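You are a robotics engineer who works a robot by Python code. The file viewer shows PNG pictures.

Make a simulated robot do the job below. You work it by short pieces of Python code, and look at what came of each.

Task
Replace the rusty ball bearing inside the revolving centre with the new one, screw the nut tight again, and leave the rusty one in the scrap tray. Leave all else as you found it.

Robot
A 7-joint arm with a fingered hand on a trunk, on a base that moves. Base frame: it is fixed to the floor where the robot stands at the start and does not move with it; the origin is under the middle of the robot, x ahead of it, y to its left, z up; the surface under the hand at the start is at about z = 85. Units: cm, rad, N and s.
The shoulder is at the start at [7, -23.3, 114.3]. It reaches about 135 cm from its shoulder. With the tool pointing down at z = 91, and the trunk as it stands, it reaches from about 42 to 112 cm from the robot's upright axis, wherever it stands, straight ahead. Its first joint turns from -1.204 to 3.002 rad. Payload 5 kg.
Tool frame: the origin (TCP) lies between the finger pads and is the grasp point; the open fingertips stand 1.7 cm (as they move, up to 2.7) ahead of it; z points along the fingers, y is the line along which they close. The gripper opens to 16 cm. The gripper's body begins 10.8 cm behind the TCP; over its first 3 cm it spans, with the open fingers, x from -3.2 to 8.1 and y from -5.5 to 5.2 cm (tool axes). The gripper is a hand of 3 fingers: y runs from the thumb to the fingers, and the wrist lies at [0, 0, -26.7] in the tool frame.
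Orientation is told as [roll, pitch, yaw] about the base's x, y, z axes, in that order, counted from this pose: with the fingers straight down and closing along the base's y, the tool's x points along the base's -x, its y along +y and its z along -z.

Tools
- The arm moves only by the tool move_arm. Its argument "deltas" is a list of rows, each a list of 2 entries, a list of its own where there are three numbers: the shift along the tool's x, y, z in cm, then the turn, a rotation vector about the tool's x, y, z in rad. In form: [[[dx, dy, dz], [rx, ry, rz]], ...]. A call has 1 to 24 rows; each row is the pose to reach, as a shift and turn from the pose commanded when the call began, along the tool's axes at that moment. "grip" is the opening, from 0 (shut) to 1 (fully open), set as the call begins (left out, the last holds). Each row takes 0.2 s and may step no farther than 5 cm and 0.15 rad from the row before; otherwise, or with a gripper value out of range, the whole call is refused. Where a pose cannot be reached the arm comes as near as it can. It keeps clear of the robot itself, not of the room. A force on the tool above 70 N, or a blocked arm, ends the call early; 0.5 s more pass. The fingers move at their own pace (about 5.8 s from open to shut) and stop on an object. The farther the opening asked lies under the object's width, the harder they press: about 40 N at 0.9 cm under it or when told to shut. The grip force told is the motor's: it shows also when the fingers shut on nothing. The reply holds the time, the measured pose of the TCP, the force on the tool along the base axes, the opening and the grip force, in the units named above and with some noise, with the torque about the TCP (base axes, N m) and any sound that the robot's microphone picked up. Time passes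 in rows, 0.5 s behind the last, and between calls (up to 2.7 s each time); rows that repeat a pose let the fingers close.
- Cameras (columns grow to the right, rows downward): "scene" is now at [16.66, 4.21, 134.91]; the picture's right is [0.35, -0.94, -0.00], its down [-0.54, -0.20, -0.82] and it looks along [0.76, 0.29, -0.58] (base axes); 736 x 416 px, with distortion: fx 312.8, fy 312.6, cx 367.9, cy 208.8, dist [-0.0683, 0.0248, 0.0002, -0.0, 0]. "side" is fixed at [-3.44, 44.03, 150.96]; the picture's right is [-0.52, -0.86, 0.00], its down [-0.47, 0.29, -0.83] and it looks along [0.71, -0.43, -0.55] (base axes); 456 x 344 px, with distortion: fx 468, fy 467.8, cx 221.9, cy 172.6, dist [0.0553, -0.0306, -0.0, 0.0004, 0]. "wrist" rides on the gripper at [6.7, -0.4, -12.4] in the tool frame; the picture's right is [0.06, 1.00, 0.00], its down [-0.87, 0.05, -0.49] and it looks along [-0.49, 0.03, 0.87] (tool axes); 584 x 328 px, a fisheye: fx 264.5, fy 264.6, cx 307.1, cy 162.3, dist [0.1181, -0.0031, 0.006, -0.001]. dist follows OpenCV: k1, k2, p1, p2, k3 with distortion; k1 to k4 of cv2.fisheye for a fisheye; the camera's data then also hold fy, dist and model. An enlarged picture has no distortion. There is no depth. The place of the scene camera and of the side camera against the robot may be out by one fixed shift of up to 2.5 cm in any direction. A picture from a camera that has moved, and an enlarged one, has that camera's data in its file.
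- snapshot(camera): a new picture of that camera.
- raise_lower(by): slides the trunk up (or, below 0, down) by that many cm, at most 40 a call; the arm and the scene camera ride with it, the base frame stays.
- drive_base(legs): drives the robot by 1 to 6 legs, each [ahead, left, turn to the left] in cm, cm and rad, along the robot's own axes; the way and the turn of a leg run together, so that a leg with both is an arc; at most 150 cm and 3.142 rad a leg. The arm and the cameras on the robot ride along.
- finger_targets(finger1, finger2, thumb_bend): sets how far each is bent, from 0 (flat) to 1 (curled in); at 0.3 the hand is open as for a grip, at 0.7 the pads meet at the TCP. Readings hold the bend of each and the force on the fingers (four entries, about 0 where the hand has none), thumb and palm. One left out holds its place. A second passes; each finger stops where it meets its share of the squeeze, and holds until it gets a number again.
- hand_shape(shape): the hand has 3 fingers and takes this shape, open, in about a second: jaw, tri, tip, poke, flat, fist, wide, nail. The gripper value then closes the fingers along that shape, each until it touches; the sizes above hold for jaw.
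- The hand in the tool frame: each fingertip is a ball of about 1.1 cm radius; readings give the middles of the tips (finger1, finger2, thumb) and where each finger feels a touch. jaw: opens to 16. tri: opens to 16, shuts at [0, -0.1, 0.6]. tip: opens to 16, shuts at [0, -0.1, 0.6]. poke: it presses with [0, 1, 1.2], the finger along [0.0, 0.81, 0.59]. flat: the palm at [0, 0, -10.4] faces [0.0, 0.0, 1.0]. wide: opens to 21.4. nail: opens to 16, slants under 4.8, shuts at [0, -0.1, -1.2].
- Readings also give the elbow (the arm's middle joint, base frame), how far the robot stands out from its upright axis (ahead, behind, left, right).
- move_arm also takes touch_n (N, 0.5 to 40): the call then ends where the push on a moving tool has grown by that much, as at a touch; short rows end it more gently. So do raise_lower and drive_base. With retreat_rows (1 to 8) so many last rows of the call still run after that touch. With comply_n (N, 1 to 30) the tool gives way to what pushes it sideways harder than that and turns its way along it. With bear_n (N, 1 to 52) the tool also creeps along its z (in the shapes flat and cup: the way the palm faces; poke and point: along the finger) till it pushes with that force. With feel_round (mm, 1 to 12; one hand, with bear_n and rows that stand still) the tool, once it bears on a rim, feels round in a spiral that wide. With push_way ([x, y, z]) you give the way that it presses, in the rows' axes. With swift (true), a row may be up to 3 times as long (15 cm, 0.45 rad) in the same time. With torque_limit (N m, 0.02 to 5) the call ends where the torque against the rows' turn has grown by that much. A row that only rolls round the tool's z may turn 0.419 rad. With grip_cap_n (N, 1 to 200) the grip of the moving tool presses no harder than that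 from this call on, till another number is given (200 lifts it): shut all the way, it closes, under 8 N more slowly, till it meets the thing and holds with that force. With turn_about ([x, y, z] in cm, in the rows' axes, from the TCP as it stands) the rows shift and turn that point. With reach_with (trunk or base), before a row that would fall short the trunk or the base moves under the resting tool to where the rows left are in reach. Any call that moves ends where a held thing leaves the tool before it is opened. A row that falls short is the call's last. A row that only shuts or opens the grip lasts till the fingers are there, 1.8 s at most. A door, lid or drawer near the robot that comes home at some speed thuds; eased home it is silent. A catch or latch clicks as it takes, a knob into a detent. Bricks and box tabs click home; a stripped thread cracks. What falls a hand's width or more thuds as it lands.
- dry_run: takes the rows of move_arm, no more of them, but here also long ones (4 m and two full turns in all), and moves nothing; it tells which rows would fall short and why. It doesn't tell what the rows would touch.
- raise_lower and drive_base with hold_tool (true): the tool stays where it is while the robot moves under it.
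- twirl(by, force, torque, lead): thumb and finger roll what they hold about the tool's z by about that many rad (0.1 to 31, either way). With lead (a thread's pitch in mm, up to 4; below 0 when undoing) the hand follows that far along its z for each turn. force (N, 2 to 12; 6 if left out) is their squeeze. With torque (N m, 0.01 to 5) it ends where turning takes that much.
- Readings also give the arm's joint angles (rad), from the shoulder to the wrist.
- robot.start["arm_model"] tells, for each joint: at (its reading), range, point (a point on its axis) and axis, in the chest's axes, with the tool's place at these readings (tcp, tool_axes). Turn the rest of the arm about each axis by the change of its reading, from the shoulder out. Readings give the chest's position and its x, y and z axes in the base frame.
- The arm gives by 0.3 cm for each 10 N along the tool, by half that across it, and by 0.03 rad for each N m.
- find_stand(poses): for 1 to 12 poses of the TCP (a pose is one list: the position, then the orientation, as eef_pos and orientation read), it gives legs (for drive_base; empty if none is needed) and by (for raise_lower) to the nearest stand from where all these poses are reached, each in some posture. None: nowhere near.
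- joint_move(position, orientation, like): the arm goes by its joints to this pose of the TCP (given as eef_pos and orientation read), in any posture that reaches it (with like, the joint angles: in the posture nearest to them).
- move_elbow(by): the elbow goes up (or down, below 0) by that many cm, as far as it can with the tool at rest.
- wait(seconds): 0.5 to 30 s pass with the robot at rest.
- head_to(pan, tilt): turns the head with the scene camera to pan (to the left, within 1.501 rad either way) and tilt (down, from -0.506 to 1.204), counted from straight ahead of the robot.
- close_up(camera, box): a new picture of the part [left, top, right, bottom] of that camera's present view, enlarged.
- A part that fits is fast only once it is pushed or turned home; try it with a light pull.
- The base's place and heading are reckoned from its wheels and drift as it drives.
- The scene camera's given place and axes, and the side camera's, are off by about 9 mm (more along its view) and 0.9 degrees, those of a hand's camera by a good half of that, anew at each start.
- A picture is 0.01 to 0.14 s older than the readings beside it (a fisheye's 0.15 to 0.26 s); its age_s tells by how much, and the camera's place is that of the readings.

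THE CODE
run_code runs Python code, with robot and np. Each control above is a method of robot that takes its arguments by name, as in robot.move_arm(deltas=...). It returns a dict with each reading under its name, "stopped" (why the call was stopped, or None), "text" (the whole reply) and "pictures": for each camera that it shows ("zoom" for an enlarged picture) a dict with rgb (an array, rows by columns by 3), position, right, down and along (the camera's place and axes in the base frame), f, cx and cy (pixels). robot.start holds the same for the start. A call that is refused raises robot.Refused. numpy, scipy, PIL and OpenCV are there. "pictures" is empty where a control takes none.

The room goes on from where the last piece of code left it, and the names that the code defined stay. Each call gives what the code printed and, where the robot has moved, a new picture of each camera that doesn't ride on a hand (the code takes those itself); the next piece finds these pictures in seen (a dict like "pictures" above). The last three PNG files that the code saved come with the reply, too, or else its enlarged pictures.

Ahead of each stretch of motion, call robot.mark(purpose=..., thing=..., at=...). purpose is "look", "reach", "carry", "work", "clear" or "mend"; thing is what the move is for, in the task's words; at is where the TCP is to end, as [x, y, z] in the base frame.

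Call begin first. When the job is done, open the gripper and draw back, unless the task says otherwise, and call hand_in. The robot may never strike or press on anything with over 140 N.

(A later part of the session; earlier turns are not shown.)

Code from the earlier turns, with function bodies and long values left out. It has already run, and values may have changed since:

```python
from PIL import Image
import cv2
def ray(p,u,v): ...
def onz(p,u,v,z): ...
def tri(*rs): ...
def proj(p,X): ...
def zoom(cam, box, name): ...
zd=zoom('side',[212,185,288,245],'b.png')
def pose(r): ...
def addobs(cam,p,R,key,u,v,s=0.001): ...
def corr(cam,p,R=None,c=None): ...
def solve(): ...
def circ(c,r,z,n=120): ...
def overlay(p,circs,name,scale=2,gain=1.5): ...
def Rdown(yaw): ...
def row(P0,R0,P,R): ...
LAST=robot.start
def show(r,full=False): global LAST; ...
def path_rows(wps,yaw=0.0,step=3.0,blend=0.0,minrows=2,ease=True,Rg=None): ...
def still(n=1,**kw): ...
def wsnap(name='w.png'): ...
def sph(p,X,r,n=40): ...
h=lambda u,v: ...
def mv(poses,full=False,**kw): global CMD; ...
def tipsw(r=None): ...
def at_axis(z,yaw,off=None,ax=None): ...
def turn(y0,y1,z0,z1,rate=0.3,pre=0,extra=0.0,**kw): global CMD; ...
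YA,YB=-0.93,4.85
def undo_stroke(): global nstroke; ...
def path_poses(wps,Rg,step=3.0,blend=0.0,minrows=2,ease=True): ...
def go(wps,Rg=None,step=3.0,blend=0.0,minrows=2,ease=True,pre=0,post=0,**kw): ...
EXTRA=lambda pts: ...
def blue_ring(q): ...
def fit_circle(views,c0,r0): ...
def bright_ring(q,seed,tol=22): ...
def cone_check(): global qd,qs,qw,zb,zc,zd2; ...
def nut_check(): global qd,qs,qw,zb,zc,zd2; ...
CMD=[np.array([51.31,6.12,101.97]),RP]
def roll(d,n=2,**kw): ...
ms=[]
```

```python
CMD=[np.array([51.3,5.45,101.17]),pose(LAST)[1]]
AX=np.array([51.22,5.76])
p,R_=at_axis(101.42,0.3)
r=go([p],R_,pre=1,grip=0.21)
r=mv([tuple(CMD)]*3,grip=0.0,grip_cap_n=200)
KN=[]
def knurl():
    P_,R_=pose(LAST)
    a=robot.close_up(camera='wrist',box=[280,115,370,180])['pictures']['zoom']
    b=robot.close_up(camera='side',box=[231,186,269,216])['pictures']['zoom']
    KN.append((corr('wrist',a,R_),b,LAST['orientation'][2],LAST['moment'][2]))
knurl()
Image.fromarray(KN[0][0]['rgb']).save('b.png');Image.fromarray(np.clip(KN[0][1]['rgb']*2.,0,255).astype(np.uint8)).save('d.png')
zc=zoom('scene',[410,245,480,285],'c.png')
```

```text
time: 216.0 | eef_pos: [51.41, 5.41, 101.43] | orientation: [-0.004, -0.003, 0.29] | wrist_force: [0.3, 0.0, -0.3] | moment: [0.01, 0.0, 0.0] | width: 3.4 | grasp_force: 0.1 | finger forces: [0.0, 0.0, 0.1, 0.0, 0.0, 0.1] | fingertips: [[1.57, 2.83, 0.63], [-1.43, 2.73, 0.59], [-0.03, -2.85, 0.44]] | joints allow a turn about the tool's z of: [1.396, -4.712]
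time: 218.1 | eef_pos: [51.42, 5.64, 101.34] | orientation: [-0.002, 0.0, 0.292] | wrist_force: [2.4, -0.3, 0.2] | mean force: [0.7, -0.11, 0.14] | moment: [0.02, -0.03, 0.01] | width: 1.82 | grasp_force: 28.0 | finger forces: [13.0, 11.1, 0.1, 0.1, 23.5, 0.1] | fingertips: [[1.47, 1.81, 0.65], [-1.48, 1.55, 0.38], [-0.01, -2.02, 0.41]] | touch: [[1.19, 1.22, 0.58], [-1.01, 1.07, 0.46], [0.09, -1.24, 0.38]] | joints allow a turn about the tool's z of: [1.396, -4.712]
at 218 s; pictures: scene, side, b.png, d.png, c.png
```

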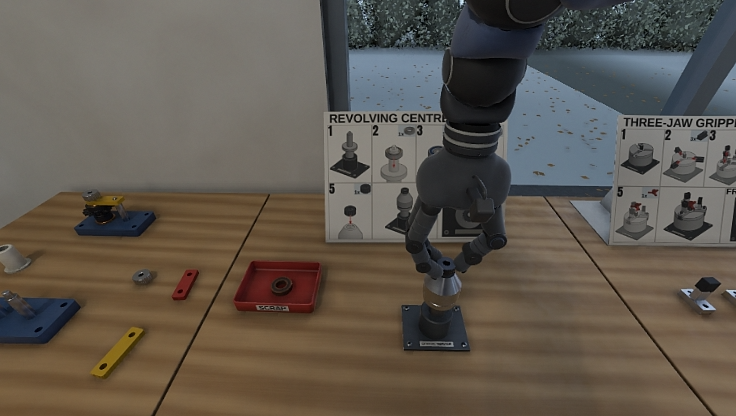

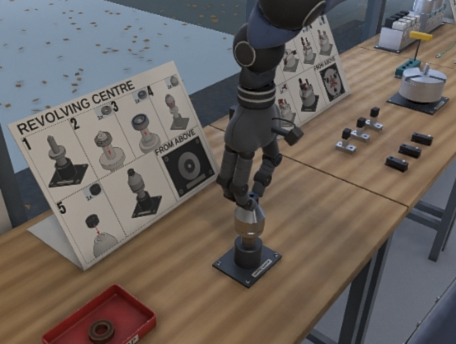

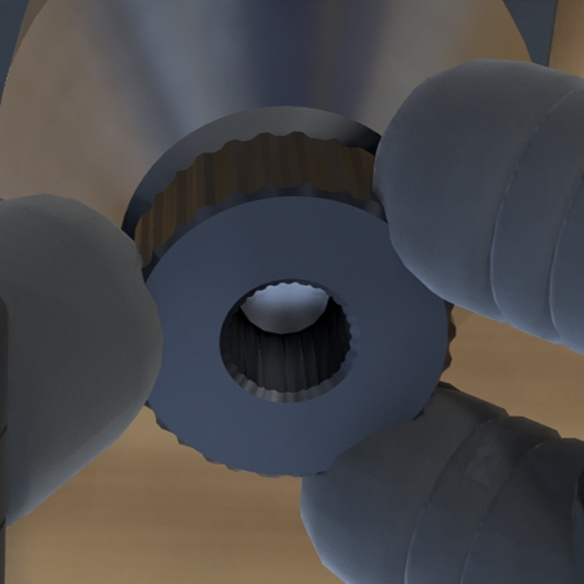

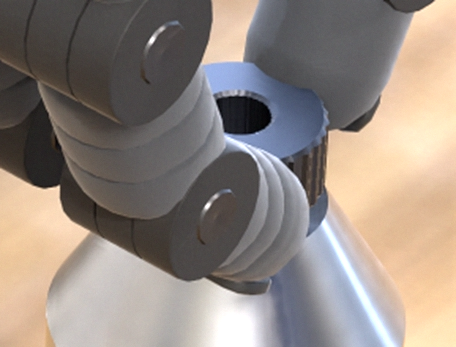

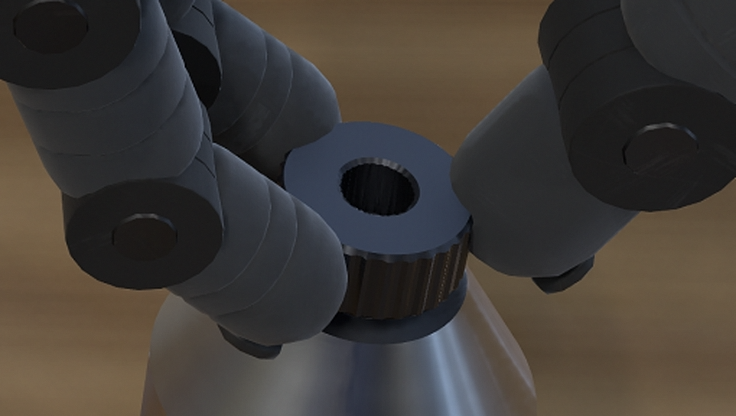

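```python
SC=[zc]
for i,d in enumerate((0.1,0.08,0.08)):
    r=roll(d,torque_limit=0.6);knurl();SC.append(zoom('scene',[410,245,480,285],'c0.png'))
    if r['stopped'] or r['moment'][2]>0.48: break
def strips():
    Image.fromarray(np.clip(np.vstack([k[0]['rgb'][90:270,100:480] for k in KN])*2.,0,255).astype(np.uint8)).save('b.png')
    Image.fromarray(cv2.resize(np.clip(np.vstack([k['rgb'][220:350,300:520] for k in SC])*3.,0,255).astype(np.uint8),None,fx=2,fy=2,interpolation=cv2.INTER_CUBIC)).save('c.png')
    Image.fromarray(cv2.resize(np.clip(np.vstack([k[1]['rgb'][110:240,180:360] for k in KN])*2.5,0,255).astype(np.uint8),None,fx=2,fy=2,interpolation=cv2.INTER_CUBIC)).save('d.png')
    print([k[2:] for k in KN])
strips()
```

```text
time: 218.9 | eef_pos: [51.35, 5.5, 101.28] | orientation: [-0.007, -0.008, 0.195] | wrist_force: [2.7, 0.9, -0.3] | moment: [0.11, 0.03, 0.34] | width: 1.82 | grasp_force: 39.5 | finger forces: [26.6, 17.7, 0.0, 0.0, 36.7, 0.0] | fingertips: [[1.49, 1.8, 0.51], [-1.48, 1.55, 0.38], [-0.05, -1.91, 0.37]] | touch: [[1.0, 1.32, 0.62], [-1.0, 1.01, 0.5], [0.19, -1.04, 0.33]] | joints allow a turn about the tool's z of: [1.222, -4.712]
time: 219.6 | eef_pos: [51.3, 5.48, 101.29] | orientation: [-0.004, -0.005, 0.126] | wrist_force: [2.6, -1.5, 0.6] | moment: [0.06, 0.01, 0.48] | width: 1.88 | grasp_force: 40.3 | finger forces: [29.6, 21.2, 0.0, 0.0, 39.7, 0.1] | fingertips: [[1.49, 1.8, 0.51], [-1.48, 1.55, 0.38], [0.0, -2.03, 0.41]] | touch: [[1.02, 1.29, 0.53], [-0.97, 1.01, 0.49], [0.09, -1.21, 0.36]] | joints allow a turn about the tool's z of: [1.047, -4.887]
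time: 220.2 | eef_pos: [51.21, 5.48, 101.38] | orientation: [0.001, -0.002, 0.044] | wrist_force: [-1.4, -0.5, -0.2] | moment: [0.07, -0.01, 0.22] | width: 1.88 | grasp_force: 39.7 | finger forces: [26.6, 25.1, 0.0, 0.0, 36.0, 0.0] | fingertips: [[1.48, 1.71, 0.48], [-1.45, 1.7, 0.54], [0.0, -2.03, 0.41]] | touch: [[1.01, 1.17, 0.49], [-1.18, 1.07, 0.48], [-0.09, -1.14, 0.37]] | joints allow a turn about the tool's z of: [1.047, -4.887]
[(0.292, 0.01), (0.195, 0.34), (0.126, 0.48), (0.044, 0.22)]
at 220 s; pictures: scene, side, b.png, c.png, d.png
```

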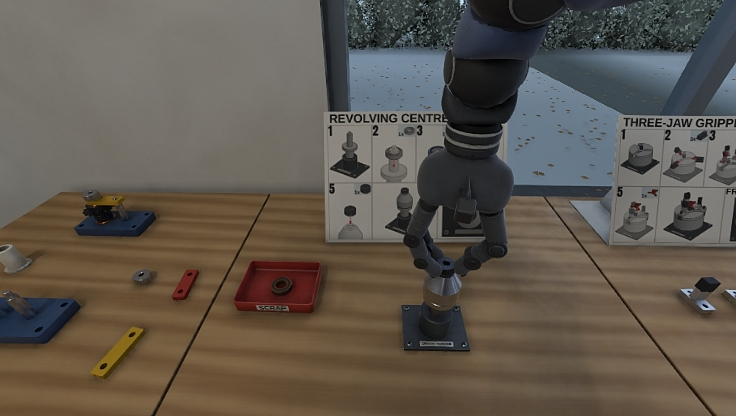

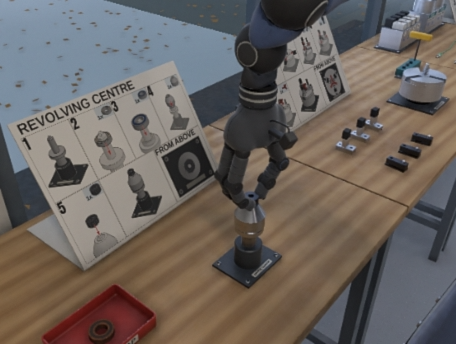

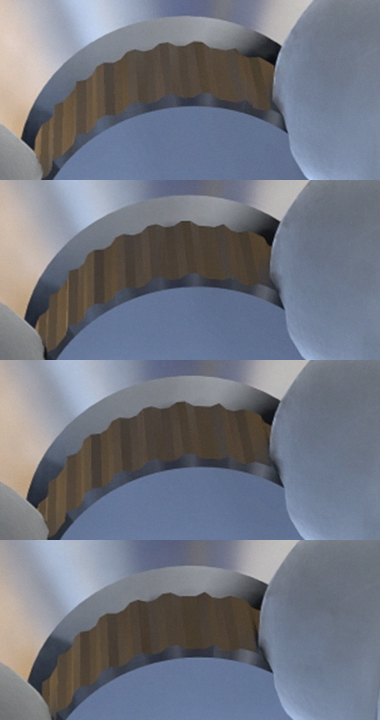

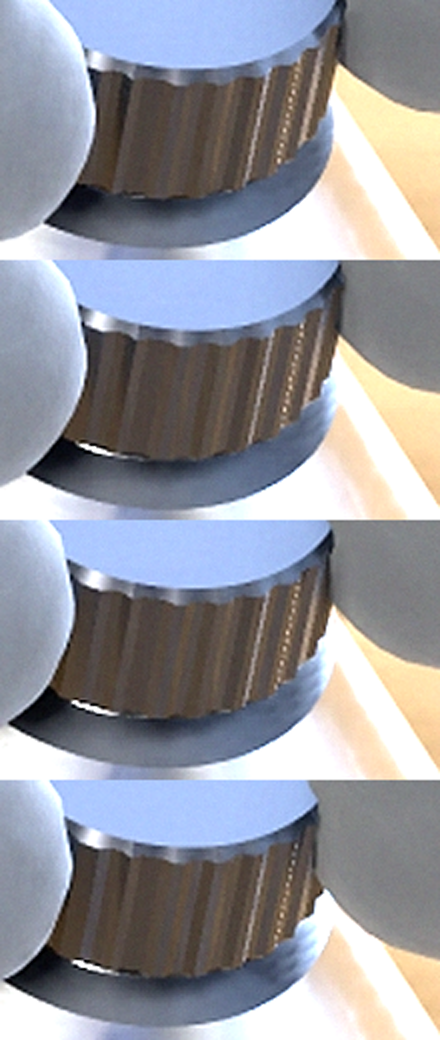

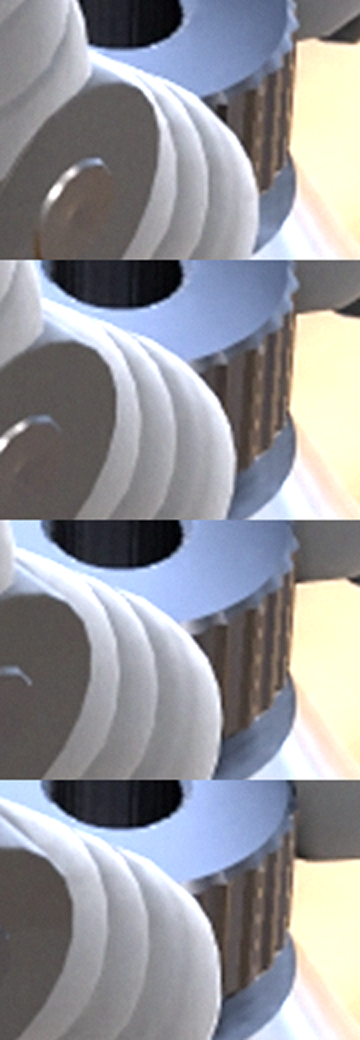

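```python
CMD=list(pose(LAST))
robot.mark(purpose='clear',thing='nut',at=[51.2,5.5,116])
r=mv([tuple(CMD)],grip=0.25)
r=go([[CMD[0][0],CMD[0][1],116]],Rdown(0),step=1.3,grip=0.8)
zd2=zoom('side',[212,185,288,245],'d0.png')
Image.fromarray(np.hstack([zd['rgb'],zd2['rgb']])).save('d.png')
zc=zoom('scene',[215,225,515,370],'c.png')
s_now=robot.snapshot(camera='scene')['pictures']['scene']
Image.fromarray(np.vstack([robot.start['pictures']['scene']['rgb'],s_now['rgb']])).save('b.png')
```

```text
time: 221.4 | eef_pos: [51.32, 5.47, 101.37] | orientation: [-0.007, -0.006, 0.031] | wrist_force: [-0.1, -0.5, -0.6] | mean force: [-1.3, -0.33, 0.12] | moment: [0.02, 0.0, -0.03] | width: 4.23 | grasp_force: 0.0 | finger forces: [0.1, 0.1, 0.0, 0.0, 0.0, 0.1] | fingertips: [[1.53, 3.06, 0.61], [-1.55, 2.97, 0.62], [-0.03, -3.3, 0.42]] | joints allow a turn about the tool's z of: [1.047, -4.887]
time: 225.0 | eef_pos: [51.24, 5.57, 115.97] | orientation: [-0.003, -0.004, -0.012] | wrist_force: [0.2, -0.1, -0.5] | moment: [-0.04, -0.02, -0.01] | width: 12.51 | grasp_force: 0.1 | finger forces: [0.0, 0.1, 0.0, 0.0, 0.0, 0.2] | fingertips: [[1.51, 7.43, 0.75], [-1.45, 7.46, 0.73], [-0.02, -7.58, 0.52]] | joints allow a turn about the tool's z of: [1.222, -5.061]
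at 225 s; pictures: scene, side, d.png, c.png, b.png
```

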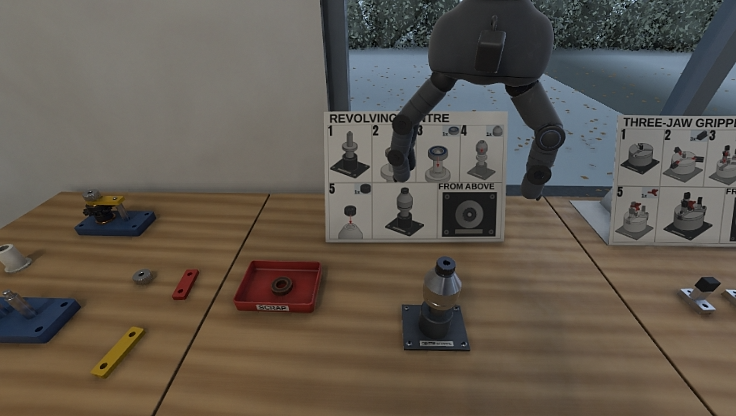

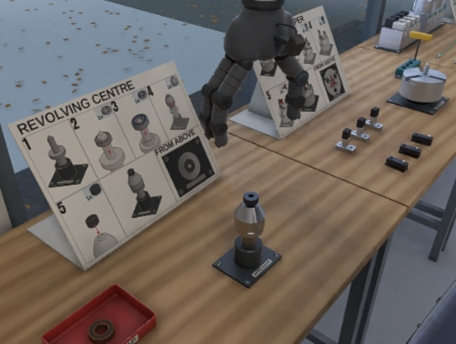

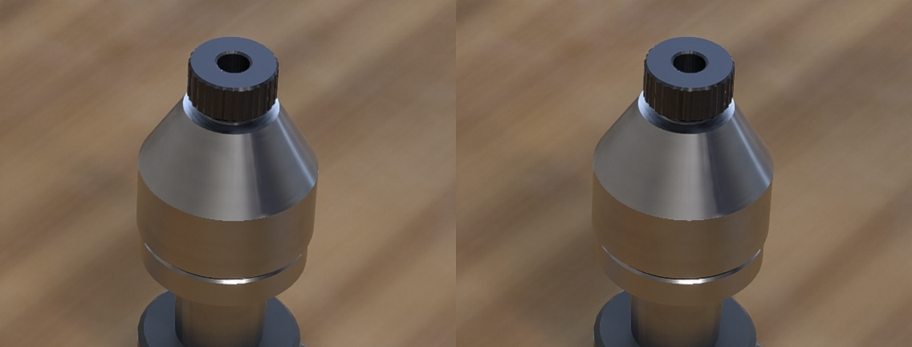

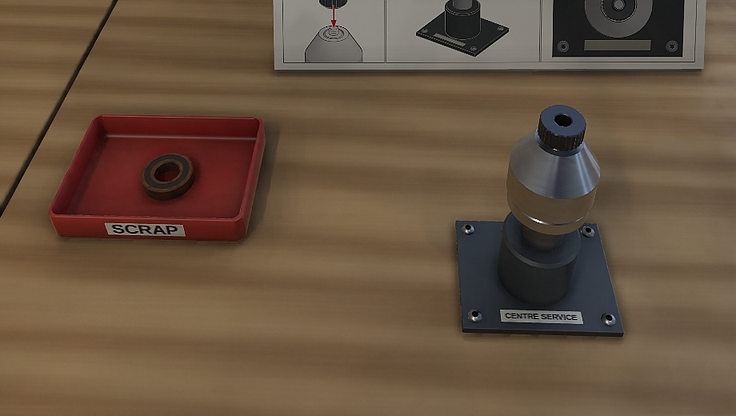

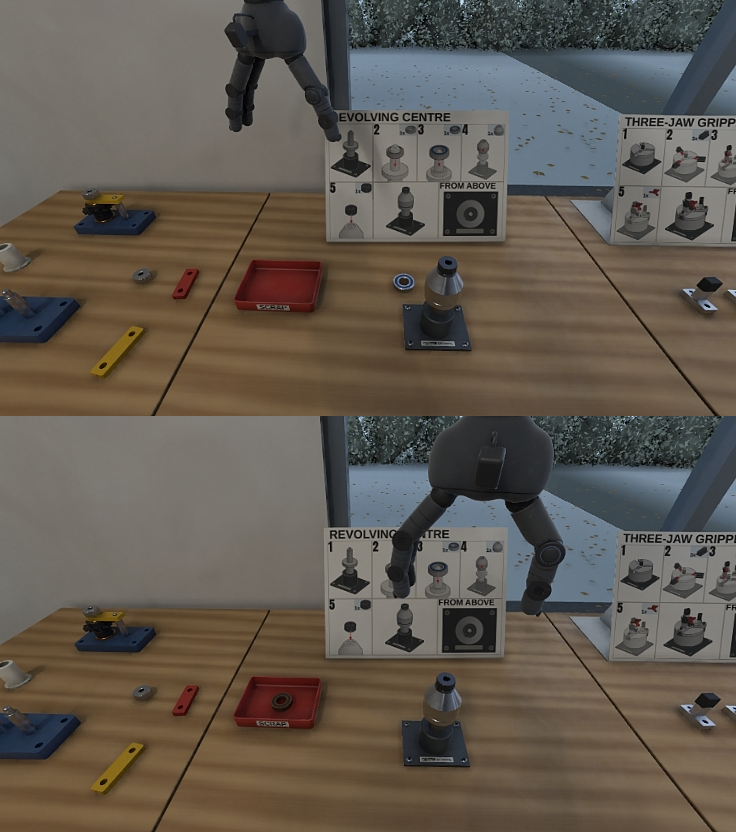

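Request:
hand_in()

```text
Handed in.
```

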